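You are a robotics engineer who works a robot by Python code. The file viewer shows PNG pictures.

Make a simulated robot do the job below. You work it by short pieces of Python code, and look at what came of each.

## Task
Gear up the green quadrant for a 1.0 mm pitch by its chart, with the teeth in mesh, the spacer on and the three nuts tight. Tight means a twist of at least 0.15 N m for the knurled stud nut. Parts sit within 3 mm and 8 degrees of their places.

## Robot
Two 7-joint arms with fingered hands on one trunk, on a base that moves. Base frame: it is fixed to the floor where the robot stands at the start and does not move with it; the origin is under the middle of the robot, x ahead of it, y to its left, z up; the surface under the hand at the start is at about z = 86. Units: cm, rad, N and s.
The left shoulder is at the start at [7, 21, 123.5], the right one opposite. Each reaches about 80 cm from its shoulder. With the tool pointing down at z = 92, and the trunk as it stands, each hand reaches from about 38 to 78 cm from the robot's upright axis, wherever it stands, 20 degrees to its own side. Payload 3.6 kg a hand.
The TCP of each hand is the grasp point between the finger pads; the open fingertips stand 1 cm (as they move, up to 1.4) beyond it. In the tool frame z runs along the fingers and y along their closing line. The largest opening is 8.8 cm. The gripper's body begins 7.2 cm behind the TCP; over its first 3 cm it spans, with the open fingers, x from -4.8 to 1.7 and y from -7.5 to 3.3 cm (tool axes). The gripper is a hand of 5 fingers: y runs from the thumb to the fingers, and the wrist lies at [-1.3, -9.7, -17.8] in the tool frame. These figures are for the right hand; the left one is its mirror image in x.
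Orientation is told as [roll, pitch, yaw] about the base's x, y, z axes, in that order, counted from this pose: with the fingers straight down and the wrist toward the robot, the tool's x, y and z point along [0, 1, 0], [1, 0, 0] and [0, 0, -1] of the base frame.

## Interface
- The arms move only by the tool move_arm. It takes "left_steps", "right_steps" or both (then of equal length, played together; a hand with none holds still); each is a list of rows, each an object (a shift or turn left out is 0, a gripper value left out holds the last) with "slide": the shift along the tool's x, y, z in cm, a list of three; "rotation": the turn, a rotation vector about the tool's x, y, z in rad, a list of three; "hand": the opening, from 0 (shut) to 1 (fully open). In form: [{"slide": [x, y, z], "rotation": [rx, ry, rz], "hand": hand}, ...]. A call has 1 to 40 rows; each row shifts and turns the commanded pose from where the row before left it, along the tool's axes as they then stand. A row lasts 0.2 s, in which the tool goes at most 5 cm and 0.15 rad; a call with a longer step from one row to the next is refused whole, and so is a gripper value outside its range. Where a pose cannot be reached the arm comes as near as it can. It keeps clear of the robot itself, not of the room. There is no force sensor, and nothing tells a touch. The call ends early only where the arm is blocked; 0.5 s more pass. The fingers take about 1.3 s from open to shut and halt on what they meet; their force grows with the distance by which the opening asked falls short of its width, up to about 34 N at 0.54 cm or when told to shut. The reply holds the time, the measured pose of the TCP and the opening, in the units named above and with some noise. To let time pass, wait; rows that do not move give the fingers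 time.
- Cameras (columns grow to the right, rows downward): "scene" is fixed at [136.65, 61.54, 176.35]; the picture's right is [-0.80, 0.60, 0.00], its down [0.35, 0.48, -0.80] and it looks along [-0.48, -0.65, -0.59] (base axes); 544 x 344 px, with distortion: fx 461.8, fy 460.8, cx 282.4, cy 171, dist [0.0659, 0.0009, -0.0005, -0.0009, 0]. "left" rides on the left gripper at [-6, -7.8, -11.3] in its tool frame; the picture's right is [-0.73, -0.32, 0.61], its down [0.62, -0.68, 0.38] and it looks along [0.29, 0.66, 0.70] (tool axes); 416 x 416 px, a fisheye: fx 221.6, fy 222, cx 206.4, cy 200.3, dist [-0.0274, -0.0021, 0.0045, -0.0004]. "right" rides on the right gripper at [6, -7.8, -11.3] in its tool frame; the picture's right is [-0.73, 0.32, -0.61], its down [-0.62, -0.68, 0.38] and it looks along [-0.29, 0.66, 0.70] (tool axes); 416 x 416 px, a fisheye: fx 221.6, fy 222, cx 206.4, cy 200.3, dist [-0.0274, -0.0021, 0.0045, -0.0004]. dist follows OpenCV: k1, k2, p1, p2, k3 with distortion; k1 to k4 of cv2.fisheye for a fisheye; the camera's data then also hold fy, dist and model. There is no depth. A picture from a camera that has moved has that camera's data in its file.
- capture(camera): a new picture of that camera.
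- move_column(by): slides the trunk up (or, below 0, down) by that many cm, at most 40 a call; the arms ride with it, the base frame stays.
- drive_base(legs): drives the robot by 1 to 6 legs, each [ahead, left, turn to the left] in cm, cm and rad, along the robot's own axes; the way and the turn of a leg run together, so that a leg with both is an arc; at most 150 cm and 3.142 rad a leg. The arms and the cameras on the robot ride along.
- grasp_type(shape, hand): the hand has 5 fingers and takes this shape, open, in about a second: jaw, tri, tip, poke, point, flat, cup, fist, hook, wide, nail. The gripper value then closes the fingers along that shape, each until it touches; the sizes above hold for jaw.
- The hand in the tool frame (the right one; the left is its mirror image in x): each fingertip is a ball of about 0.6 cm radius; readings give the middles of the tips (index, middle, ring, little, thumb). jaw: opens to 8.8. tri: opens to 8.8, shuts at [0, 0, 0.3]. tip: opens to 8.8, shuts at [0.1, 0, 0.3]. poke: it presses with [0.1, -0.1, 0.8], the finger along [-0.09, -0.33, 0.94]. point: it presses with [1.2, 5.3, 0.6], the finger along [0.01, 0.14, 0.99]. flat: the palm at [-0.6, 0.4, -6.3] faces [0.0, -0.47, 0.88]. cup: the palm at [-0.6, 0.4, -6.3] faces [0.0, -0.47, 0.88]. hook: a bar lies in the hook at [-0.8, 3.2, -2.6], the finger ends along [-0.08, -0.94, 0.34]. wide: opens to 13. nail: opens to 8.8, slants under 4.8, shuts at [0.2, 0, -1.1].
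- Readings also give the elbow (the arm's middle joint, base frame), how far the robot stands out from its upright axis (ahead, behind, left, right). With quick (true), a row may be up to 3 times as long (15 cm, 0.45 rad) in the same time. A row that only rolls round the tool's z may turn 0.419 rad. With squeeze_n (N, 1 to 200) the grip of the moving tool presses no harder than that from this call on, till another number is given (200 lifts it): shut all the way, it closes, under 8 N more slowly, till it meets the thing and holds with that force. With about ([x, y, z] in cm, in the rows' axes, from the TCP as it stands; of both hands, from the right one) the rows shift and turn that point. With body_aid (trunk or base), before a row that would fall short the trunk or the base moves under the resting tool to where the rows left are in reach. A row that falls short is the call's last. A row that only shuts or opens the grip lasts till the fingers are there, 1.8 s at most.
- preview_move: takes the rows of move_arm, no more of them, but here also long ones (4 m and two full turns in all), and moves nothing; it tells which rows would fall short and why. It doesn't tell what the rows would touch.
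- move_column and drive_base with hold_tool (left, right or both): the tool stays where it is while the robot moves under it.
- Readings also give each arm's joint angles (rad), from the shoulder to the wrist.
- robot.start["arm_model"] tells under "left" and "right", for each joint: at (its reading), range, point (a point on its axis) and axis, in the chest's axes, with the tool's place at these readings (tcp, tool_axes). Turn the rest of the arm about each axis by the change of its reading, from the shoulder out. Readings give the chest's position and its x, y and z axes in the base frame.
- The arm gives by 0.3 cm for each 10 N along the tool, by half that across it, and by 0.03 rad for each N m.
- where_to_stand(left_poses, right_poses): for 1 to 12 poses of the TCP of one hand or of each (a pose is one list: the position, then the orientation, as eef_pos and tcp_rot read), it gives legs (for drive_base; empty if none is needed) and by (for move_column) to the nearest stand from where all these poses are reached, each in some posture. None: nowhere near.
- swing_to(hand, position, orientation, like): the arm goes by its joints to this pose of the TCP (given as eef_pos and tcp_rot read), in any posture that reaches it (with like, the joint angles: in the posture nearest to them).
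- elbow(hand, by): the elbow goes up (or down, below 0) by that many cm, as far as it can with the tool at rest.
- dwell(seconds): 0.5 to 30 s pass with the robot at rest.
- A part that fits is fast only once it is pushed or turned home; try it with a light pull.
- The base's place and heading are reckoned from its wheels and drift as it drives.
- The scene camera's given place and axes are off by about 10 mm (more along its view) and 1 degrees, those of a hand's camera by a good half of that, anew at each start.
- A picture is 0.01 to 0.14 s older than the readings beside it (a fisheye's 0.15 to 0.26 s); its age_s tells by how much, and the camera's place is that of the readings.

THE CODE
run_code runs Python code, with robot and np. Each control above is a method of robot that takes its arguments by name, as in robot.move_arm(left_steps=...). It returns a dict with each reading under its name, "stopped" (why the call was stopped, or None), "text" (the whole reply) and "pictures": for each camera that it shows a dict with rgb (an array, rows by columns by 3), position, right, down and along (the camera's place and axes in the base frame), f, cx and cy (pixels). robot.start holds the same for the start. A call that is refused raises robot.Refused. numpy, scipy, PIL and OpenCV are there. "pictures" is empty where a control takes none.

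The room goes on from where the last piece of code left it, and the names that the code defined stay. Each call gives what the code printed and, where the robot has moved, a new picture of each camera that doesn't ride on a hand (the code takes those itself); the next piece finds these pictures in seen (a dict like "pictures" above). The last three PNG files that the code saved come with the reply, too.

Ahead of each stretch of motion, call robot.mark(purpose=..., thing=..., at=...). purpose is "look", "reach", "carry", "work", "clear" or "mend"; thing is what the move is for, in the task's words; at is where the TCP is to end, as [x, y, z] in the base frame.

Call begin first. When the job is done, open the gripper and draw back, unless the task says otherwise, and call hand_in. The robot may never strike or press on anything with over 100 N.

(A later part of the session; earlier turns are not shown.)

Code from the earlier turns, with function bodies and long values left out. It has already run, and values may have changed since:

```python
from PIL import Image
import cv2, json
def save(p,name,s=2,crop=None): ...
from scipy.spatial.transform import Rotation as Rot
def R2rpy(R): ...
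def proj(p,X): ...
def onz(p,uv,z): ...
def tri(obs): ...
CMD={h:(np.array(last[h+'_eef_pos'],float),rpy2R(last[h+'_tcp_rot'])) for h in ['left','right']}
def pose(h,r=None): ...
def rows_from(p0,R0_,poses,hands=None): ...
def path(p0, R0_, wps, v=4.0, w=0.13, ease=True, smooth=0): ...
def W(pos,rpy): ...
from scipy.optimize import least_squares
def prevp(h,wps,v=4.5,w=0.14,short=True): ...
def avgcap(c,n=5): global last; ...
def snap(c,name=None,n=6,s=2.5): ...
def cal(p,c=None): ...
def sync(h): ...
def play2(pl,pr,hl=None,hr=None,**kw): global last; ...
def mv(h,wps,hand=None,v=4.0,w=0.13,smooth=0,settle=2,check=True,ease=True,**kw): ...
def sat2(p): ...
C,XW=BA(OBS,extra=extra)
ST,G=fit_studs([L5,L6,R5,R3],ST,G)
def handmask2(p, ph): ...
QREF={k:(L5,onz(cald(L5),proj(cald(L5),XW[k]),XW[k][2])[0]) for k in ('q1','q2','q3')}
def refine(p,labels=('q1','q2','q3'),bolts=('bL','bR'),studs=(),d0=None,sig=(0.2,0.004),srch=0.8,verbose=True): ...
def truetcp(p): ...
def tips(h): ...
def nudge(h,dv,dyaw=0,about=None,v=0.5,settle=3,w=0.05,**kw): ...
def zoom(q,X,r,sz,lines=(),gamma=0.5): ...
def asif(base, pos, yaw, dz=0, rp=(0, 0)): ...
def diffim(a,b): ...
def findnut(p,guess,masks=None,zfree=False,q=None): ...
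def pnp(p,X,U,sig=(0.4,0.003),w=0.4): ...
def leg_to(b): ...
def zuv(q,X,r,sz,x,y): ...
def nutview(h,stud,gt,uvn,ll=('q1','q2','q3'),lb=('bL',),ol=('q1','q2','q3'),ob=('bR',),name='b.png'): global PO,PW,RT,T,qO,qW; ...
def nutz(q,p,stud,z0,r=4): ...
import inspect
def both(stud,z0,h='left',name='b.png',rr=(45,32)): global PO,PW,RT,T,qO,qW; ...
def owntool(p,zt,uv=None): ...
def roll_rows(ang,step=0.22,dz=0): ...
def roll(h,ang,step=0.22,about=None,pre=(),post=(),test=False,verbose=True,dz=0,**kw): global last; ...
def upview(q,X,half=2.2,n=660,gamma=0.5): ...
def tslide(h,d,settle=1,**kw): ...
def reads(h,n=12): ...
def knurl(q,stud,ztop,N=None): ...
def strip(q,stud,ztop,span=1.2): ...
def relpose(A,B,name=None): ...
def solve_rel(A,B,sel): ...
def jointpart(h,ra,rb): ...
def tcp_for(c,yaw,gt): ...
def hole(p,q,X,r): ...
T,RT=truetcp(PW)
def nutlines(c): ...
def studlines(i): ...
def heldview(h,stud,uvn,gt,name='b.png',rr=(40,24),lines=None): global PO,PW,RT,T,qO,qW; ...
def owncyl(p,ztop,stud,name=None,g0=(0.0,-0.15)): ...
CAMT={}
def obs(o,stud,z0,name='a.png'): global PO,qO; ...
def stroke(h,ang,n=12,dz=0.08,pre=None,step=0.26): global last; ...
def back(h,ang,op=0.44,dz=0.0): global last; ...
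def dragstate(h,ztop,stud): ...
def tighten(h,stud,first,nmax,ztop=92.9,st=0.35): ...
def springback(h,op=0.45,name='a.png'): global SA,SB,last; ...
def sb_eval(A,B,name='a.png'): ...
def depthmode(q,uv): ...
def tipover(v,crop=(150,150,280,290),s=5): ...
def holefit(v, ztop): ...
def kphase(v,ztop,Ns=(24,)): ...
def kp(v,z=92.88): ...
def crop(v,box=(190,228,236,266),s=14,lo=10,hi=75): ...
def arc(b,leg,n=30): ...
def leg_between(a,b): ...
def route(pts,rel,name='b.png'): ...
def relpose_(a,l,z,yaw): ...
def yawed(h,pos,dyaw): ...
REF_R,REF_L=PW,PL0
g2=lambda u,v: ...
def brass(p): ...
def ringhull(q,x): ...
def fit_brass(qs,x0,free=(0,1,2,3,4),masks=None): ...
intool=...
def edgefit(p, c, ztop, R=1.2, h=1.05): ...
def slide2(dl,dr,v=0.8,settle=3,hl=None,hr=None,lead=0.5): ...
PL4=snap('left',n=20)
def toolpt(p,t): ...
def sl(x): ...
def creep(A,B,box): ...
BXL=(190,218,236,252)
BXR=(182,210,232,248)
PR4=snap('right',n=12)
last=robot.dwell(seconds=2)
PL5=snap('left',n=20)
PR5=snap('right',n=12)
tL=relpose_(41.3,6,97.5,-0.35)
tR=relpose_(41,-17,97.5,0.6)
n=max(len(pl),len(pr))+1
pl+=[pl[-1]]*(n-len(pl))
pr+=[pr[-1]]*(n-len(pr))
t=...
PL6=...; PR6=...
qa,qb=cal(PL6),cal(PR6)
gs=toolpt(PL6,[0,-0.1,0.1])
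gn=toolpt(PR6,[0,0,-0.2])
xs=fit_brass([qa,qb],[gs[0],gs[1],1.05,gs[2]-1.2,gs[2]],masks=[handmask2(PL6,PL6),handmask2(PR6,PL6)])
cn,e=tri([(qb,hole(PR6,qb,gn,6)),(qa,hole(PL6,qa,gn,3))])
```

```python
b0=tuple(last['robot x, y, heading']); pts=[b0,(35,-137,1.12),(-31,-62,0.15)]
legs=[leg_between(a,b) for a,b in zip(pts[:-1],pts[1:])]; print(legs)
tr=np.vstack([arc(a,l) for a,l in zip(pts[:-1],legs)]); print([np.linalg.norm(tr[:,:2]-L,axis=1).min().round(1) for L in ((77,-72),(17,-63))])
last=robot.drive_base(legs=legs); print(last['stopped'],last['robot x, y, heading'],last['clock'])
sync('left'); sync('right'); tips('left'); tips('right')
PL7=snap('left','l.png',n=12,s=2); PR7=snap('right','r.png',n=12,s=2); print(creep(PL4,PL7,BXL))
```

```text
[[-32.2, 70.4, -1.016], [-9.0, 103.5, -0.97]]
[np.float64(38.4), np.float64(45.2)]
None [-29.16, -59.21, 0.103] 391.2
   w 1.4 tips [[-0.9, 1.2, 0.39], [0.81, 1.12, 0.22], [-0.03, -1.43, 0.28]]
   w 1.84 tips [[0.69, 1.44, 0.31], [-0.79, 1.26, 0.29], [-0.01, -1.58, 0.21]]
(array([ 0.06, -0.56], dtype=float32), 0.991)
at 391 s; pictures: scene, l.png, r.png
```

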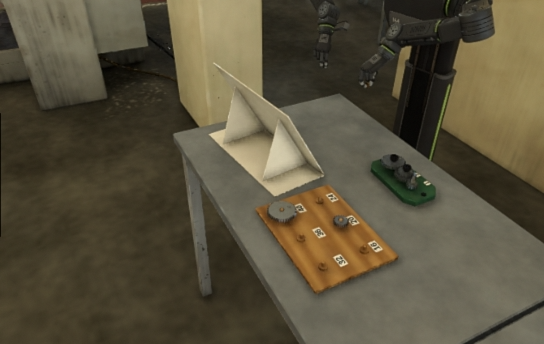

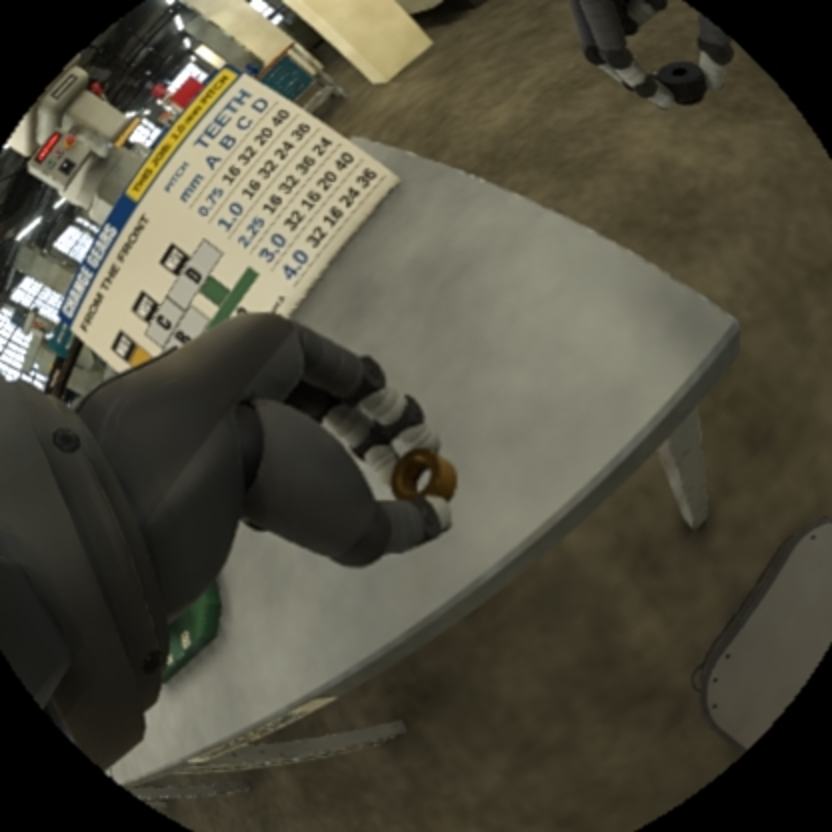

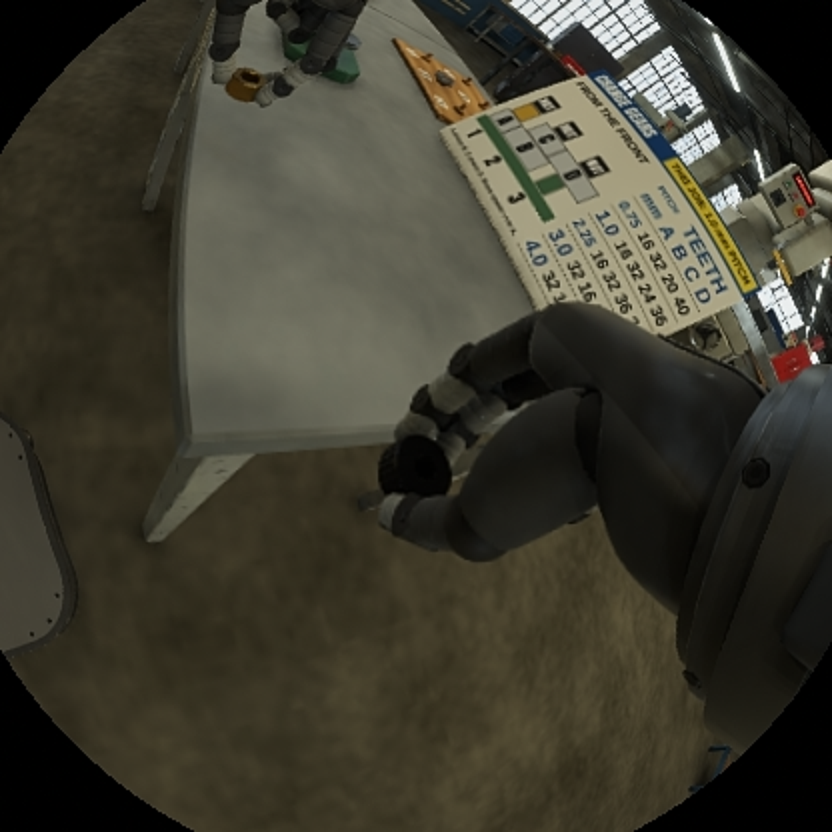

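```python
qa,qb=cal(PL7),cal(PR7)
print('corner',tri([(qa,g2(739,322)),(qb,g2(190,440))]))
print('chart bottom left',onz(qb,[g2(441,132)],85.95),'orig',onz(cal(REF_L),[g2(556,174)],85.95))
print('board corner',onz(qb,[g2(393,38)],87.07),'orig',onz(cal(REF_R),[g2(262,75)],87.07))
print('chart top left',tri([(qa,g2(62,318)),(qb,g2(601,70))]))
BS=(-1.0,1.5,0.0)
r=prevp('left',[asif(BS,[*ST[0],95],-0.4),asif(BS,[*ST[0],90.9],-0.4)])
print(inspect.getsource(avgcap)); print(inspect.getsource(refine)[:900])
```

```text
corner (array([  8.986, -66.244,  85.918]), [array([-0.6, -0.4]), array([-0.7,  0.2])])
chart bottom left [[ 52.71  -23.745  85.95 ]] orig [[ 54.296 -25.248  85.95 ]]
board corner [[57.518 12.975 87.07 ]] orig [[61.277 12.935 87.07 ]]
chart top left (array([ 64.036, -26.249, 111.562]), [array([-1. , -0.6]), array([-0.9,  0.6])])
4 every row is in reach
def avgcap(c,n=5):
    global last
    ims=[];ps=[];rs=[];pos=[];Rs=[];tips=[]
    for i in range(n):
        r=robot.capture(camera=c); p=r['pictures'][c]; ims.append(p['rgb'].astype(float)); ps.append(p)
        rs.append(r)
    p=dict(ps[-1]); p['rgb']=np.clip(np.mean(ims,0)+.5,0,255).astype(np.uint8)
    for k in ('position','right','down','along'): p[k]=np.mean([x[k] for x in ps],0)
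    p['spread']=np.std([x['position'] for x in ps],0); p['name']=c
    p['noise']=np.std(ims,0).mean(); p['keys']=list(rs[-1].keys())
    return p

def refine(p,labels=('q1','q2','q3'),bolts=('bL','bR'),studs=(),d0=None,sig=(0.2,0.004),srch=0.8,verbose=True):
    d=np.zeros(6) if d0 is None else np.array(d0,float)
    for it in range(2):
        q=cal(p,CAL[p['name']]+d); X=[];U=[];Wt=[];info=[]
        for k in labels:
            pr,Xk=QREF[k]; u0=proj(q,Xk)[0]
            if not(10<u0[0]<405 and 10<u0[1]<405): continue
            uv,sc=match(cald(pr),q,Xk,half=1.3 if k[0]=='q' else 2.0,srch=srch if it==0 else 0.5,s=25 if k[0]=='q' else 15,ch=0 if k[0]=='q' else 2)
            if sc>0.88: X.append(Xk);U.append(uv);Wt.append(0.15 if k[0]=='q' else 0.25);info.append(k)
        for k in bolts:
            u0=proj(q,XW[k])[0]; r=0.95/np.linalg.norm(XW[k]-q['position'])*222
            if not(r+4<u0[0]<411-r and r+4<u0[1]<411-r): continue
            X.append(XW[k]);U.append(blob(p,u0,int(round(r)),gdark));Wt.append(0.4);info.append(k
at 391 s; pictures: scene
```

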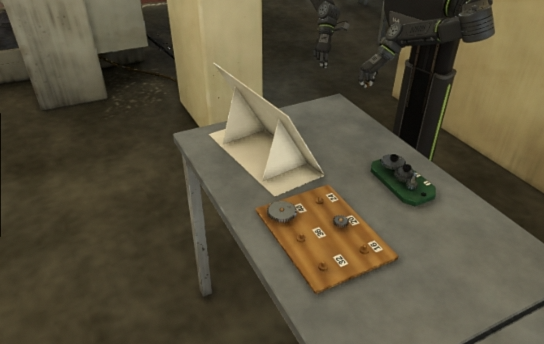

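```python
lg=leg_to((-3.8,1.5,0.0)); print(lg)
last=robot.drive_base(legs=[lg]); print(last['stopped'],last['robot x, y, heading'],last['clock'])
last=robot.dwell(seconds=0.5)
sync('left'); sync('right'); tips('left'); tips('right'); print(CMD['left'][0],CMD['right'][0])
PL8=snap('left','l.png',n=12,s=2); PR8=snap('right','r.png',n=12,s=2); print(creep(PL4,PL8,BXL))
```

```text
[28.5, 59.4, -0.103]
None [-3.35, 0.77, -0.006] 395.3
   w 1.38 tips [[-0.74, 1.15, 0.36], [0.75, 1.15, 0.26], [0.04, -1.49, 0.19]]
   w 1.85 tips [[0.69, 1.44, 0.31], [-0.79, 1.26, 0.29], [-0.01, -1.58, 0.21]]
[38.67  6.39 97.57] [ 38.24 -16.64  97.5 ]
(array([-0.46,  0.36], dtype=float32), 0.99)
at 396 s; pictures: scene, l.png, r.png
```

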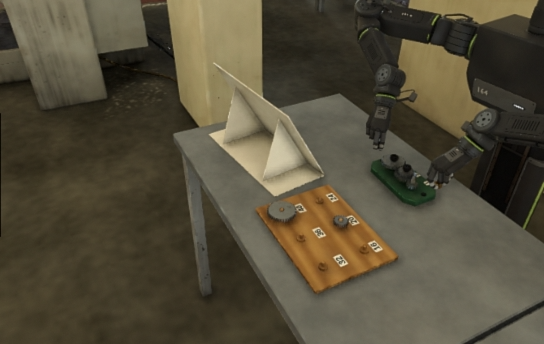

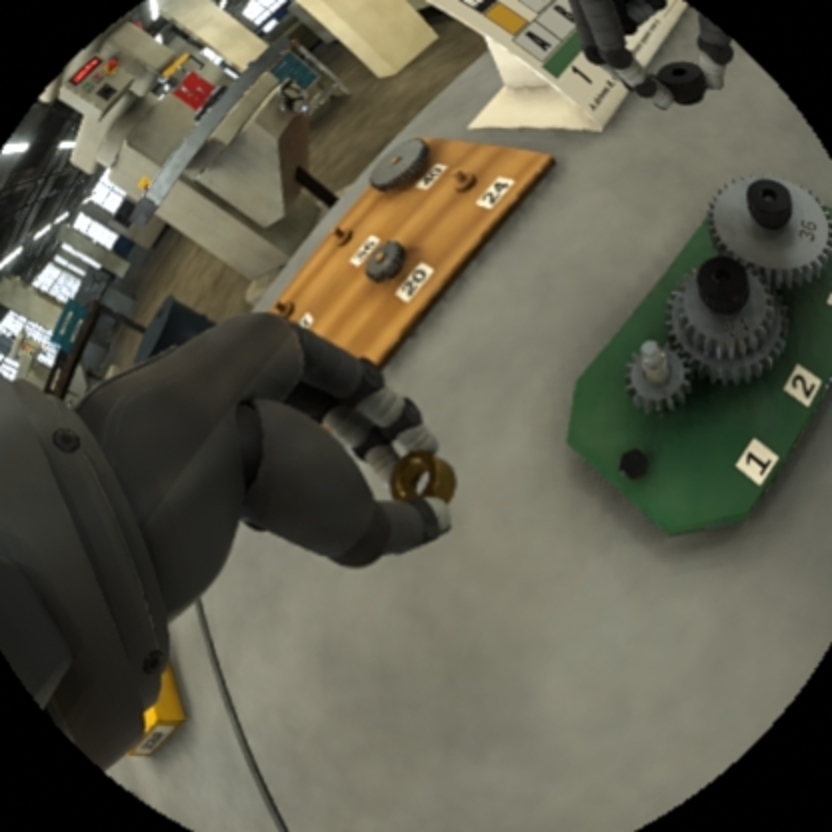

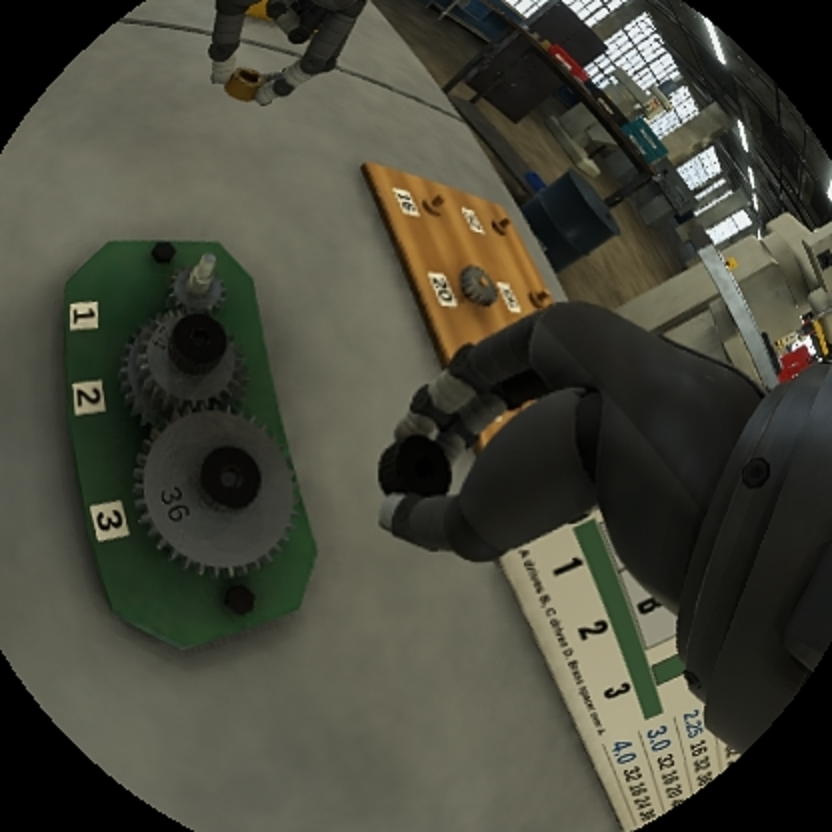

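```python
qa,qb=cal(PL8),cal(PR8)
obsv=[(qb,'q1',(84,316)),(qb,'q2',(89,397)),(qb,'q3',(109,521)),(qb,'bL',(163,252)),(qb,'bR',(239,600)),(qb,'l16',(405,202)),(qb,'l20',(443,289)),(qa,'q1',(757,462)),(qa,'q2',(803,385)),(qa,'bL',(634,464)),(qa,'l24',(496,192)),(qa,'l20',(415,282))]
XK={k:(QREF[k][1] if k in QREF else XW[k]) for _,k,_ in obsv}
def o2w(X,o): return Rot.from_euler('z',o[2]).apply(X)+[o[0],o[1],0]
def w2o(X,o): return Rot.from_euler('z',-o[2]).apply(np.array(X)-[o[0],o[1],0])
fn=lambda o:np.concatenate([(proj(q,w2o(XK[k],o*[1,1,.02]))[0]-g2(*uv))*(0.5 if k[0]=='l' else 1) for q,k,uv in obsv])
s=least_squares(fn,np.array([2.5,0,0])); OFF=s.x*[1,1,.02]; print(OFF,fn(s.x).round(1))
_avgcap=avgcap; _pose=pose
def shiftview(p):
    Rz=Rot.from_euler('z',OFF[2]).as_matrix(); p['position']=o2w(p['position'],OFF)
    for k in ('right','down','along'): p[k]=Rz@p[k]
    return p
def avgcap(c,n=5):
    p=_avgcap(c,n); return p if c=='scene' else shiftview(p)
def pose(h,r=None):
    p,R=_pose(h,r); return o2w(p,OFF),Rot.from_euler('z',OFF[2]).as_matrix()@R
sync('left'); sync('right'); print(CMD['left'][0],R2rpy(CMD['left'][1]),CMD['right'][0],R2rpy(CMD['right'][1]),o2w([*last['robot x, y, heading'][:2],0],OFF))
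PW=snap('left',n=8); PO=snap('right',n=8)
qW=refine(PW,labels=('q1','q2','l24','l20'),bolts=('bL',)); qO=refine(PO,labels=('q1','q2','q3','l16','l20'),bolts=('bL','bR'))
g=toolpt(PW,[0,-0.1,-0.2]); Image.fromarray(np.hstack([upview(qO,g-[0,0,0.5],2.5),zoom(qW,g-[0,0,0.5],24,661)])).save('a.png')
```

```text
[ 2.308  1.052 -0.023] [-1.4  0.4 -1.6  0.4 -0.7 -0.7 -1.7  0.9 -1.9 -1.1 -0.8 -0.3 -1.  -0.1 -1.4 -2.4 -1.8 -1.7 -1.  -1.1 -0.9 -0.  -0.6  0.1]
[41.114  6.562 97.57 ] [ 0.     0.002 -0.378] [ 40.161 -16.452  97.5  ] [-0.001  0.001  0.568] [-1.023  1.898  0.   ]
refine left ['q1', 'q2', 'l24', 'bL'] shift(world) [ 0.215 -0.01   0.02 ] [-1.3  1.3  3.5] res [[0.0, 0.1], [-0.1, -0.2], [0.1, 0.0], [0.1, 0.4]]
refine right ['q1', 'q2', 'q3', 'bL', 'bR'] shift(world) [-0.086 -0.033 -0.035] [ 0.6 -0.5  5.4] res [[-0.1, 0.0], [0.0, 0.1], [0.1, -0.1], [-0.1, -0.6], [-0.2, 0.4]]
at 396 s; pictures: a.png
```

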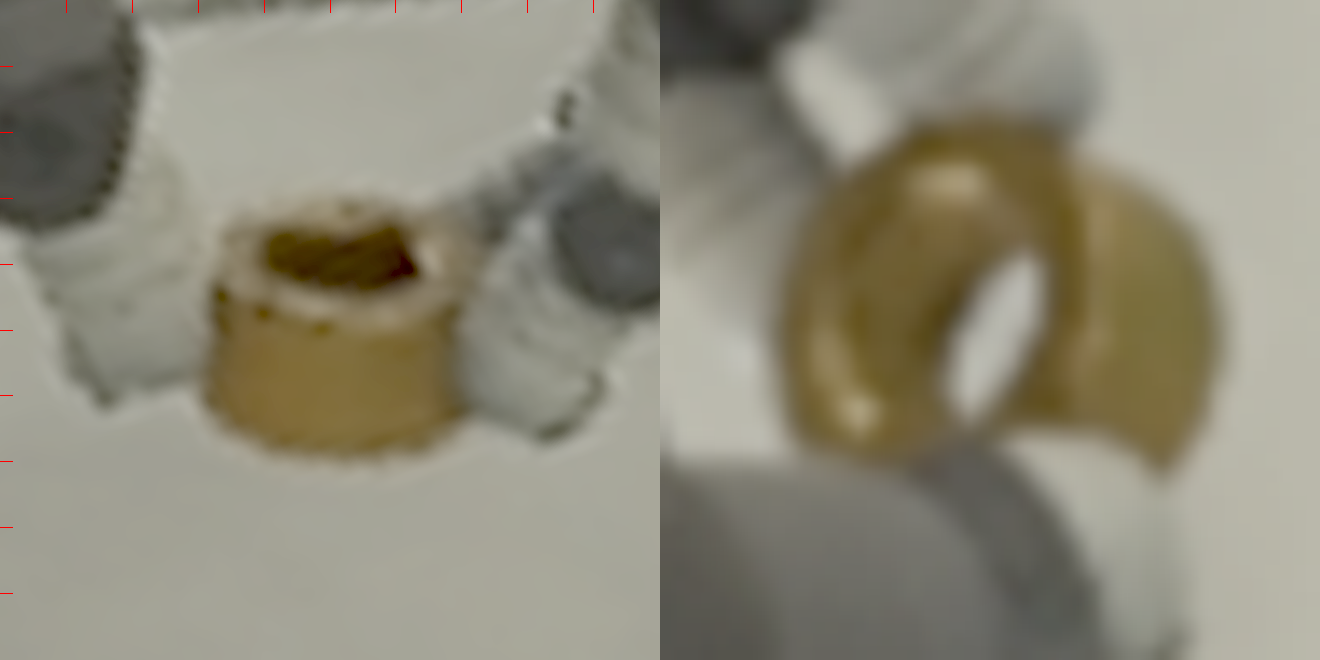

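```python
gS=np.array([-0.1,-0.25,-0.2])   # spacer's top centre in the left tool
hv=tcp_for([*ST[0],94.4],-0.4,gS); hv=(hv[0]-[0.2,0,0],hv[1])
robot.mark(purpose='carry',thing='brass spacer',at=w2o([*ST[0],91.1],OFF).tolist())
mv('left',[(hv[0]+[0.3,1.0,1.2],hv[1]),hv],v=1.4,smooth=1.0,settle=3)
def spview(name='b.png',zt=None,ow=('q1','q2','q3')):
    global PW,PO,qW,qO
    PW=snap('left',n=8); qW=refine(PW,labels=ow,bolts=('bL',),verbose=False)
    Pn=snap('right',n=8); qO=refine(Pn,labels=('q1','q2','q3'),bolts=('bL','bR'),verbose=False); PO=Pn
    T,RT=truetcp(PW); g=qW['position']+RT@(gS-CAMT['left'])
    x=fit_brass([qW,qO],[g[0],g[1],1.05,g[2]-1.2,g[2]],free=(0,1,2,3,4),masks=[handmask2(PW,PW),handmask2(PO,PW)])
    print('fit',x,'off',x[:2]-ST[0],'| by tool',g,'off',g[:2]-ST[0],'tool',CAMT['left']+RT.T@(np.array([x[0],x[1],(x[3]+x[4])/2+0.6])-qW['position'])); tips('left')
    ln=sl(x)+studlines(0); c=[x[0],x[1],x[3]]
    Image.fromarray(np.hstack([zoom(qW,c,42,660,ln),zoom(qO,c,32,660,ln)])).save(name); return x
x=spview(); save(PO,'r.png',2)
```

```text
left t 398.9 pos [38.43  -3.249 94.13 ] rpy [0.002, 0.001, -0.379] err [ 0.052 -0.108 -0.07 ] rerr [0.002, 0.0, -0.002] w 1.38 stop None
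   q [1.667, 0.251, -2.051, 2.182, -2.456, 1.241, -1.299] elbow [34.79, 26.77, 124.44]
fit [38.499 -3.287  0.981 92.95  94.287] off [ 0.19  -0.151] | by tool [38.271 -3.342 94.386] off [-0.038 -0.206] tool [ 0.038 -0.061 -0.033]
   w 1.38 tips [[-0.74, 1.15, 0.36], [0.75, 1.15, 0.26], [0.04, -1.49, 0.19]]
at 399 s; pictures: scene, b.png, r.png
```

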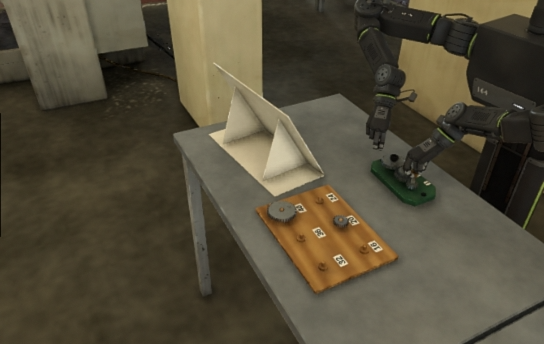

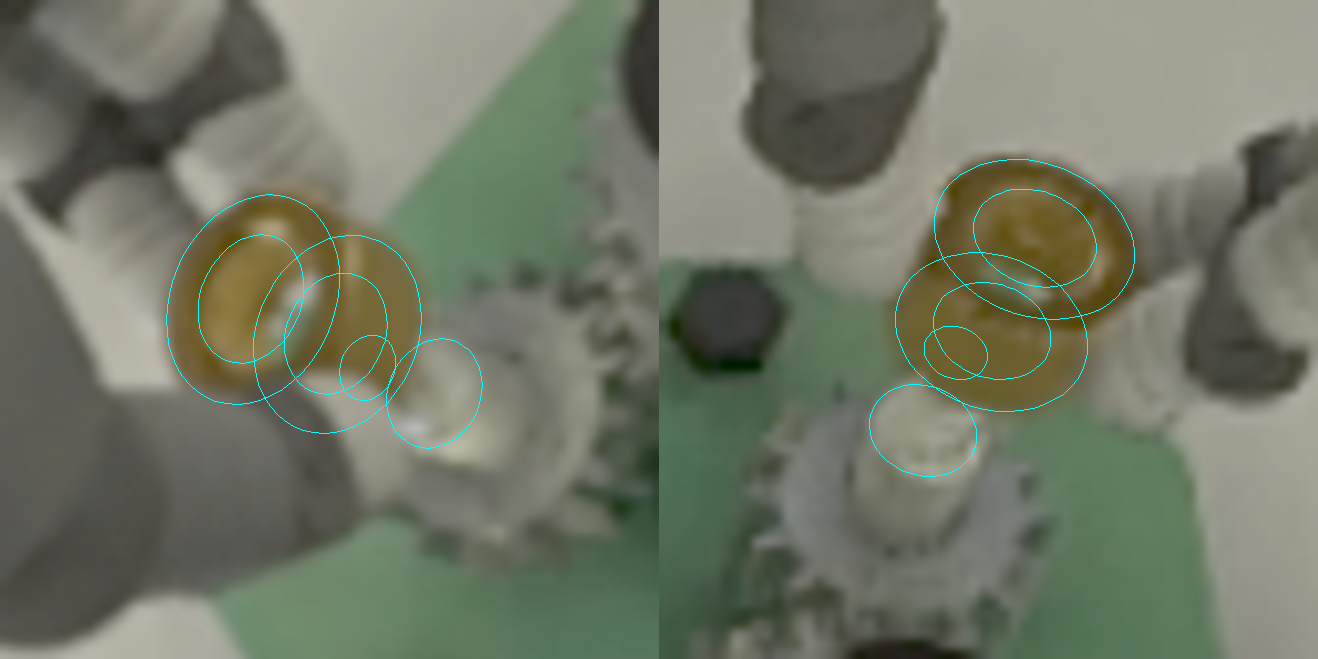

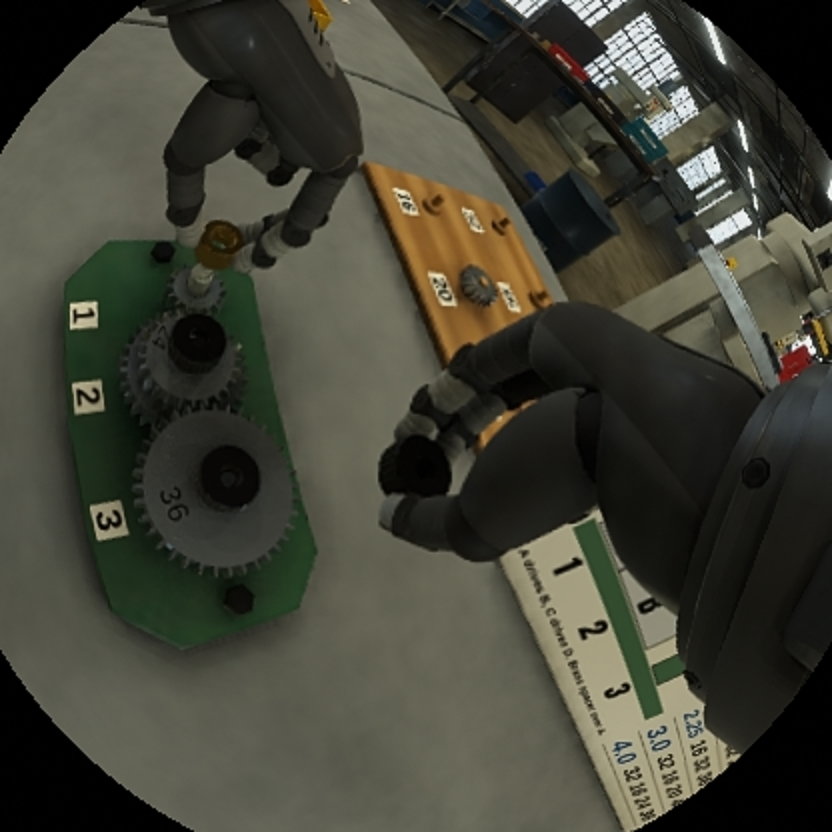

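```python
gS=np.array([0.03,-0.07,-0.05])
p,R=CMD['left']
mv('left',[(p+[-0.13,0.15,-0.3],R),(p+[-0.13,0.15,-1.4],R)],v=0.4,settle=3)
x=spview()
```

```text
left t 400.5 pos [38.457 -2.96  92.8  ] rpy [0.002, 0.001, -0.379] err [0.209 0.032 0.   ] rerr [0.002, 0.0, -0.002] w 1.38 stop None
   q [1.637, 0.246, -2.075, 2.169, -2.499, 1.237, -1.286] elbow [34.58, 26.53, 123.41]
fit [38.301 -3.112  0.94  91.628 92.965] off [-0.007  0.024] | by tool [38.346 -3.086 92.829] off [0.038 0.05 ] tool [-0.011 -0.101 -0.118]
   w 1.38 tips [[-0.74, 1.15, 0.36], [0.75, 1.15, 0.26], [0.04, -1.49, 0.19]]
at 401 s; pictures: scene, b.png
```

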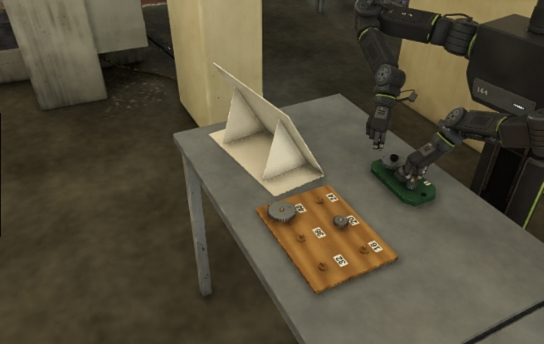

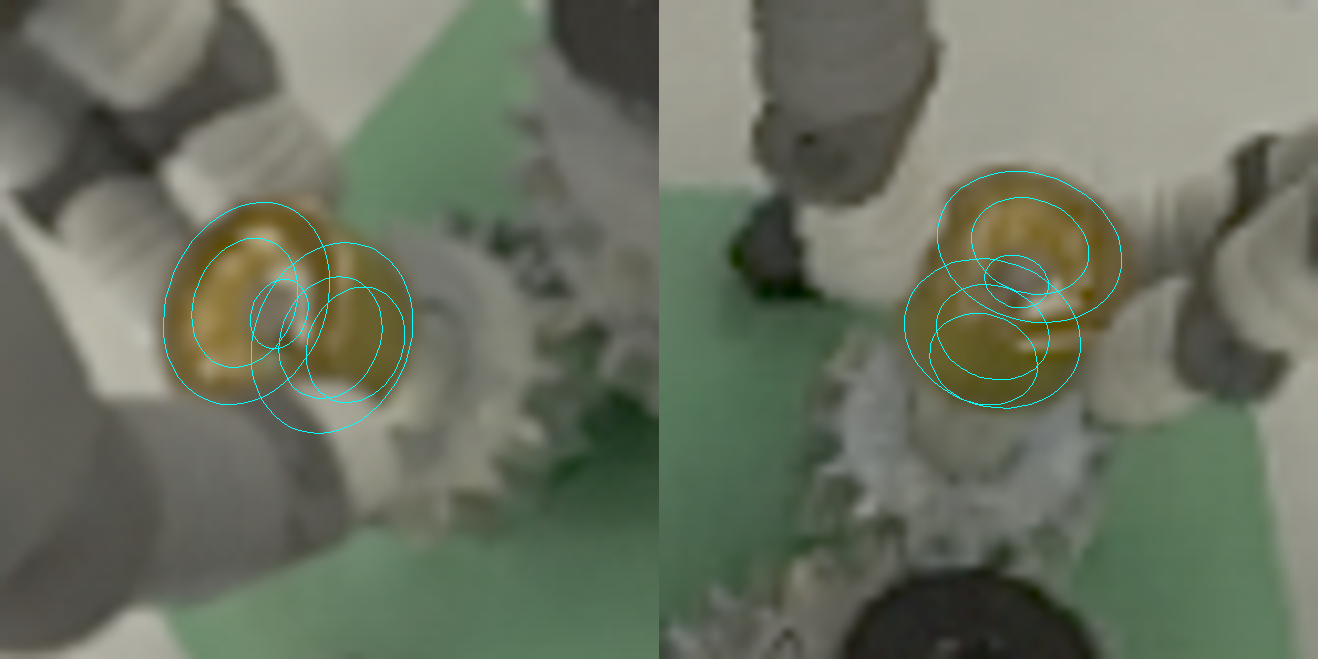

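```python
nudge('left',[0.02,-0.02,-0.9],v=0.35,settle=2)
x=spview(); zc=(x[3]+x[4])/2
if zc<91.6:
    nudge('left',[0,0,-(zc-90.7)],v=0.3,settle=2); x=spview()
```

```text
left t 401.8 pos [38.295 -3.016 91.85 ] rpy [0.001, 0.001, -0.379] err [ 0.028 -0.005 -0.05 ] rerr [0.001, 0.001, -0.002] w 1.39 stop None
   q [1.618, 0.244, -2.089, 2.159, -2.524, 1.232, -1.279] elbow [34.43, 26.44, 123.07]
fit [38.388 -3.096  1.013 90.775 91.967] off [0.079 0.04 ] | by tool [38.345 -3.057 92.037] off [0.036 0.08 ] tool [ 0.01  -0.016  0.016]
   w 1.39 tips [[-0.74, 1.15, 0.36], [0.75, 1.15, 0.26], [0.04, -1.49, 0.19]]
left t 403.1 pos [38.384 -3.078 91.26 ] rpy [0.002, 0.001, -0.379] err [ 0.116 -0.067  0.031] rerr [0.002, 0.0, -0.002] w 1.41 stop None
   q [1.602, 0.237, -2.098, 2.143, -2.538, 1.229, -1.278] elbow [34.76, 26.52, 122.31]
fit [38.458 -3.064  1.065 90.048 90.248] off [0.15  0.072] | by tool [38.384 -3.105 91.357] off [0.075 0.031] tool [ 0.095 -0.018  0.559]
   w 1.41 tips [[-0.74, 1.15, 0.36], [0.8, 1.12, 0.19], [-0.07, -1.52, 0.19]]
at 403 s; pictures: scene, b.png
```

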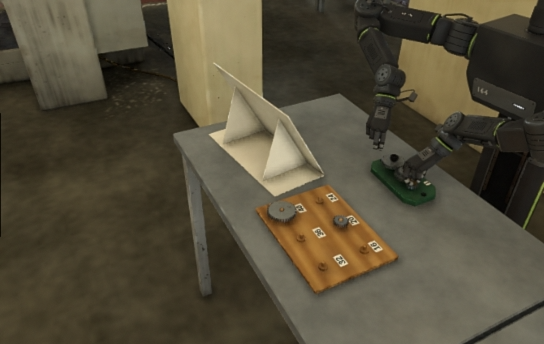

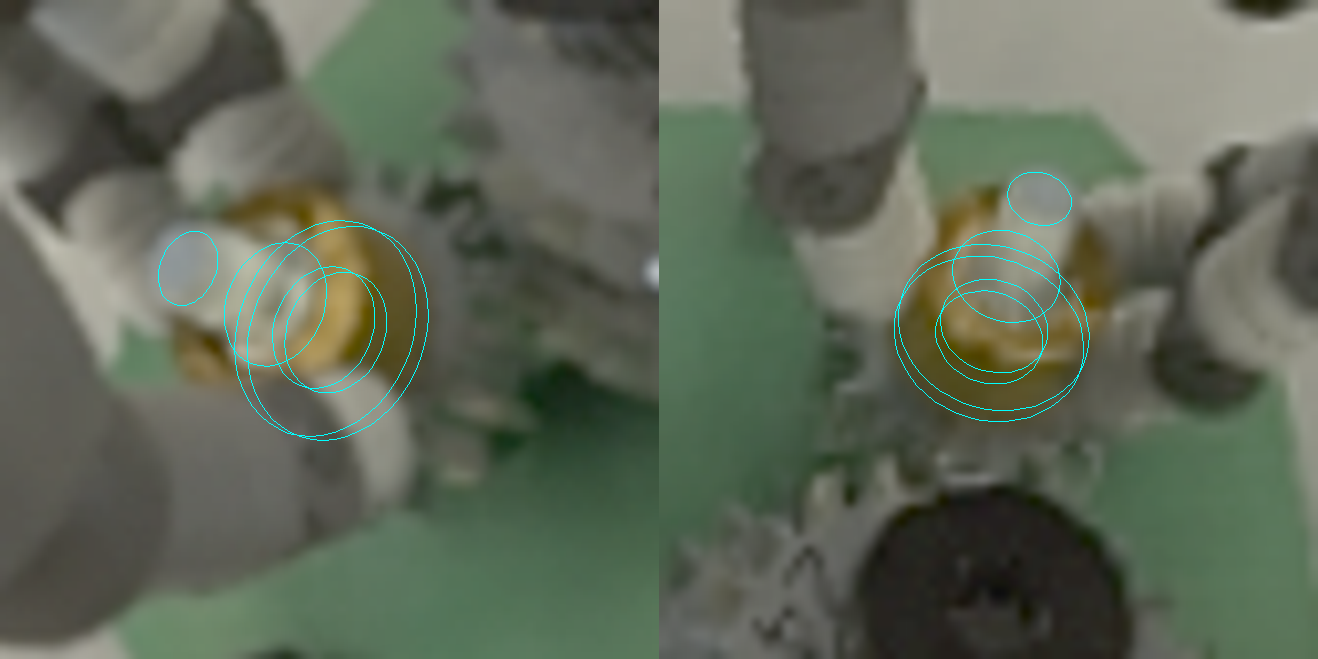

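```python
robot.mark(purpose='clear',thing='brass spacer',at=w2o([39.2,17.5,94.5],OFF).tolist())
last=robot.move_arm(left_steps=[{'hand':0.42}]); tips('left')
p,R=CMD['left']; obsL=W([39.4,17.5,94.8],[0,0,-0.72])
wl=[(p+[0,0,3.4],R),obsL]
t,_=owncyl(PO,toolpt(PO,[0,0,-0.2])[2],0); print('nut in tool',t); gtR=np.array([t[0],t[1],-0.2])
pl=path(p,R,[(p+[0,0,2],R)],1.0,0.1,ease=False)+path(p+[0,0,2],R,wl,3.0,0.1,smooth=0.5)
hov=tcp_for([*ST[0],94.7],0.6,gtR)
pr=path(*CMD['right'],[(hov[0]+[0.3,-2,1.5],hov[1]),hov],1.8,0.1,smooth=1.0)
pr=[CMD['right']]*6+pr+[pr[-1]]*3; pl+=[pl[-1]]*(len(pr)-len(pl))
t=robot.preview_move(left_steps=rows_from(*CMD['left'],pl),right_steps=rows_from(*CMD['right'],pr))['text'].split('\n')[0]; print(len(pl),t)
if 'every row' in t:
    robot.mark(purpose='carry',thing='nut for stud 1',at=w2o(hov[0],OFF).tolist())
    play2(pl,pr)
    PO=snap('left'); PW=snap('right'); UVR=hole(PW,cal(PW),toolpt(PW,gtR),6)
    c=heldview('right',0,UVR,gtR); save(PW,'r.png',2); save(PO,'l.png',2)
```

```text
w 3.75 tips [[-0.7, 2.39, 0.36], [0.71, 2.47, 0.32], [0.03, -2.5, 0.23]]
nut in tool [-0.077  0.186 -0.2  ]
18 every row is in reach
left t 409.4 pos [39.612 17.499 94.5  ] rpy [-0.005, -0.007, -0.695] err [ 0.212 -0.001 -0.3  ] rerr [-0.008, -0.002, 0.002] w 3.75 stop None
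   q [1.714, 1.173, -2.166, 2.37, -2.386, 0.7, -2.285] elbow [18.49, 49.46, 123.28]
right t 409.4 pos [38.094 -3.082 94.53 ] rpy [0.0, 0.0, 0.624] err [-0.018  0.096  0.03 ] rerr [0.0, 0.0, 0.001] w 1.85 stop None
   q [1.571, 0.691, -1.99, 2.347, -2.534, 1.037, -1.796] elbow [29.07, -37.95, 121.84]
top [38.079 -2.838 94.938] off [-0.23   0.298] [[-0.1, 0.0], [-0.1, -0.0]] tool [ 0.04   0.204 -0.285] px [-0.027 -0.016] tcp [37.934 -2.989 94.654] yaw 0.608
   w 1.85 tips [[0.69, 1.44, 0.31], [-0.79, 1.26, 0.29], [-0.01, -1.58, 0.21]]
at 409 s; pictures: scene, b.png, r.png, l.png
```

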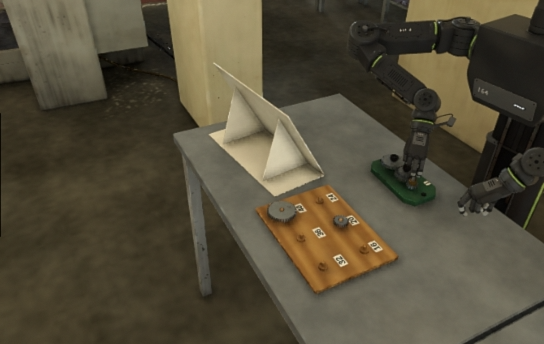

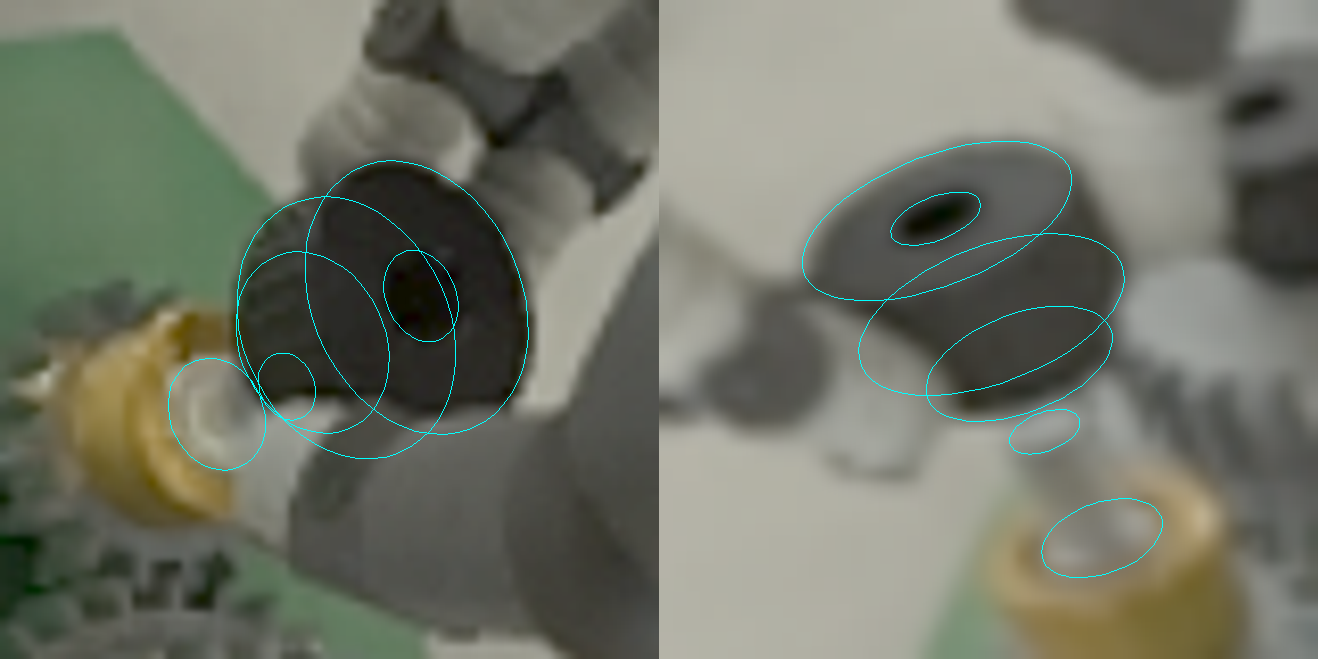

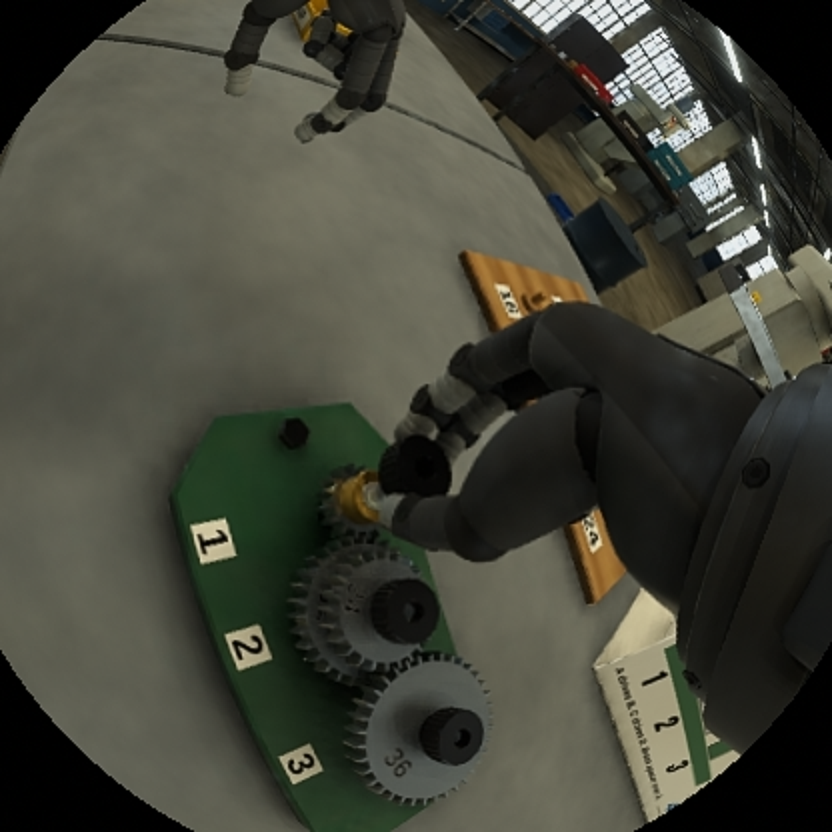

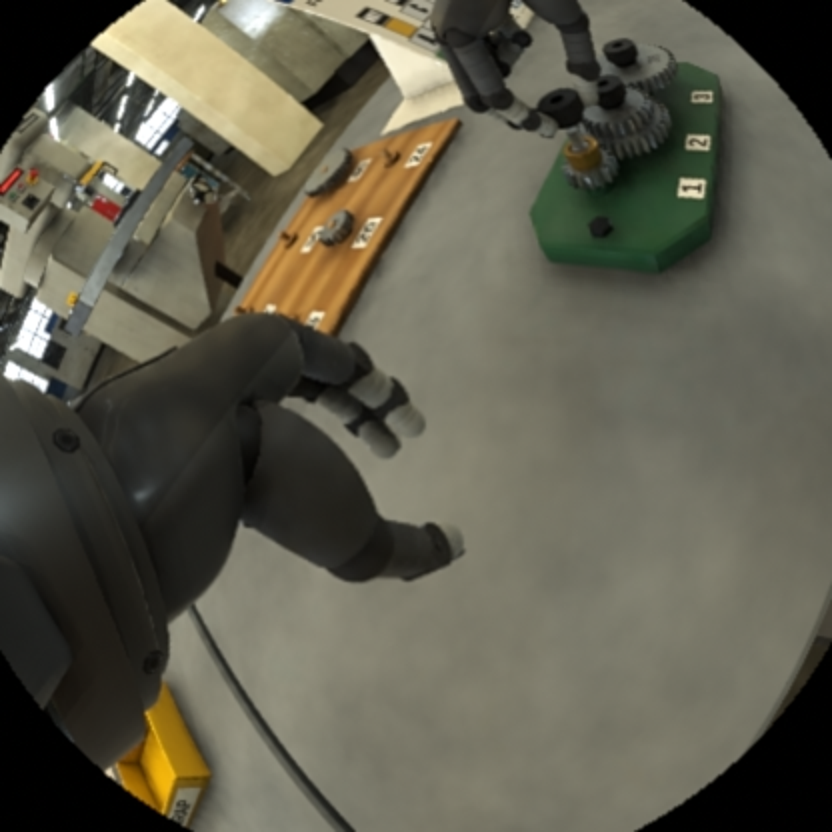

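```python
gtR=np.array([0.04,0.2,-0.28])
nudge('right',[0.24,-0.28,-0.75],settle=3)
c=heldview('right',0,UVR,gtR)
```

```text
right t 410.6 pos [38.215 -3.484 93.77 ] rpy [-0.001, 0.0, 0.624] err [-0.137 -0.027  0.02 ] rerr [-0.001, -0.001, 0.001] w 1.85 stop None
   q [1.553, 0.702, -2.002, 2.337, -2.56, 1.023, -1.799] elbow [28.77, -37.88, 121.14]
top [38.251 -3.384 94.038] off [-0.057 -0.248] [[1.3, -0.5], [0.8, 0.3]] tool [ 0.039  0.214 -0.281] px [-1.663  2.467] tcp [38.097 -3.539 93.758] yaw 0.608
   w 1.85 tips [[0.69, 1.44, 0.31], [-0.79, 1.26, 0.29], [-0.01, -1.58, 0.21]]
at 411 s; pictures: scene, b.png
```

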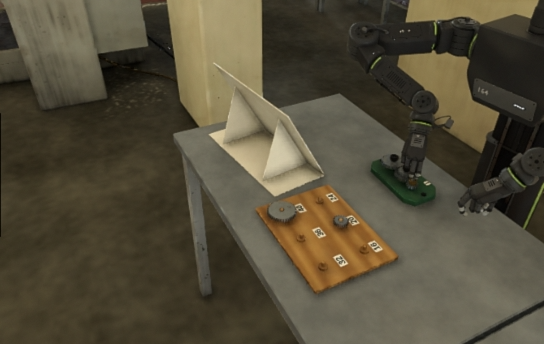

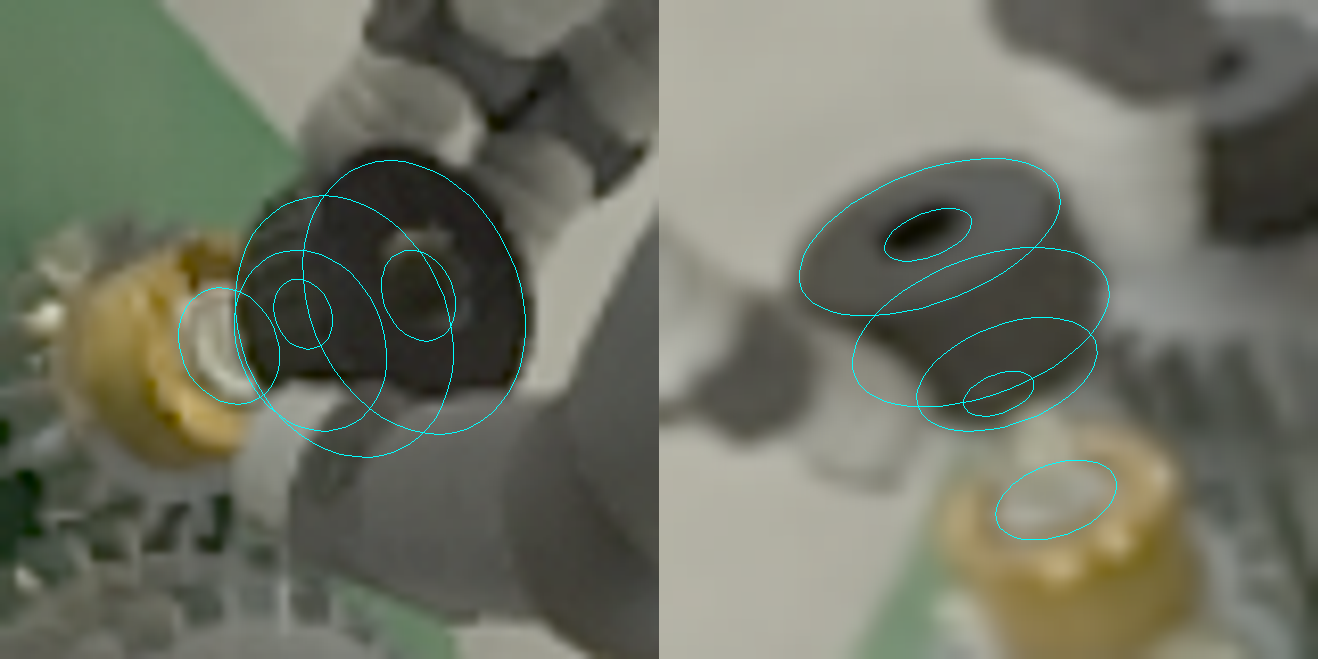

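```python
def held2(name='b.png',new=True):
    global c
    if new: heldview('right',0,UVR,gtR,name)
    uo=hole(PO,qO,T+RT@gtR,4); c,e=tri([(qW,UVR),(qO,uo)]); print('FIXED top',c,'off',c[:2]-ST[0],np.round(e,1).tolist())
    ln=nutlines(c)+studlines(0)
    Image.fromarray(np.hstack([zoom(qW,c-[0,0,1.2],40,660,ln),zoom(qO,c-[0,0,1.2],24,660,ln)])).save(name); return c
c=held2(new=False); d=np.array(ST[0])+[0.03,0]-c[:2]
if np.linalg.norm(d)<0.25:
    nudge('right',[d[0],d[1],-0.42],v=0.25,settle=3); c=held2()
```

```text
FIXED top [38.262 -3.268 94.162] off [-0.046 -0.132] [[0.1, -0.0], [0.1, 0.0]]
right t 411.9 pos [38.248 -3.355 93.48 ] rpy [-0.001, 0.0, 0.624] err [-0.18  -0.029  0.15 ] rerr [-0.001, -0.001, 0.001] w 1.85 stop None
   q [1.539, 0.695, -2.004, 2.325, -2.573, 1.021, -1.798] elbow [28.95, -37.77, 120.88]
top [38.317 -3.237 93.545] off [ 0.008 -0.1  ] [[1.8, -0.7], [1.1, 0.5]] tool [-0.1    0.133 -0.002] px [-3.223  2.856] tcp [38.15  -3.231 93.543] yaw 0.607
   w 1.85 tips [[0.69, 1.44, 0.31], [-0.79, 1.26, 0.29], [-0.01, -1.58, 0.21]]
FIXED top [38.373 -3.137 93.702] off [ 0.064 -0.001] [[-0.1, 0.0], [-0.1, -0.0]]
at 412 s; pictures: scene, b.png
```

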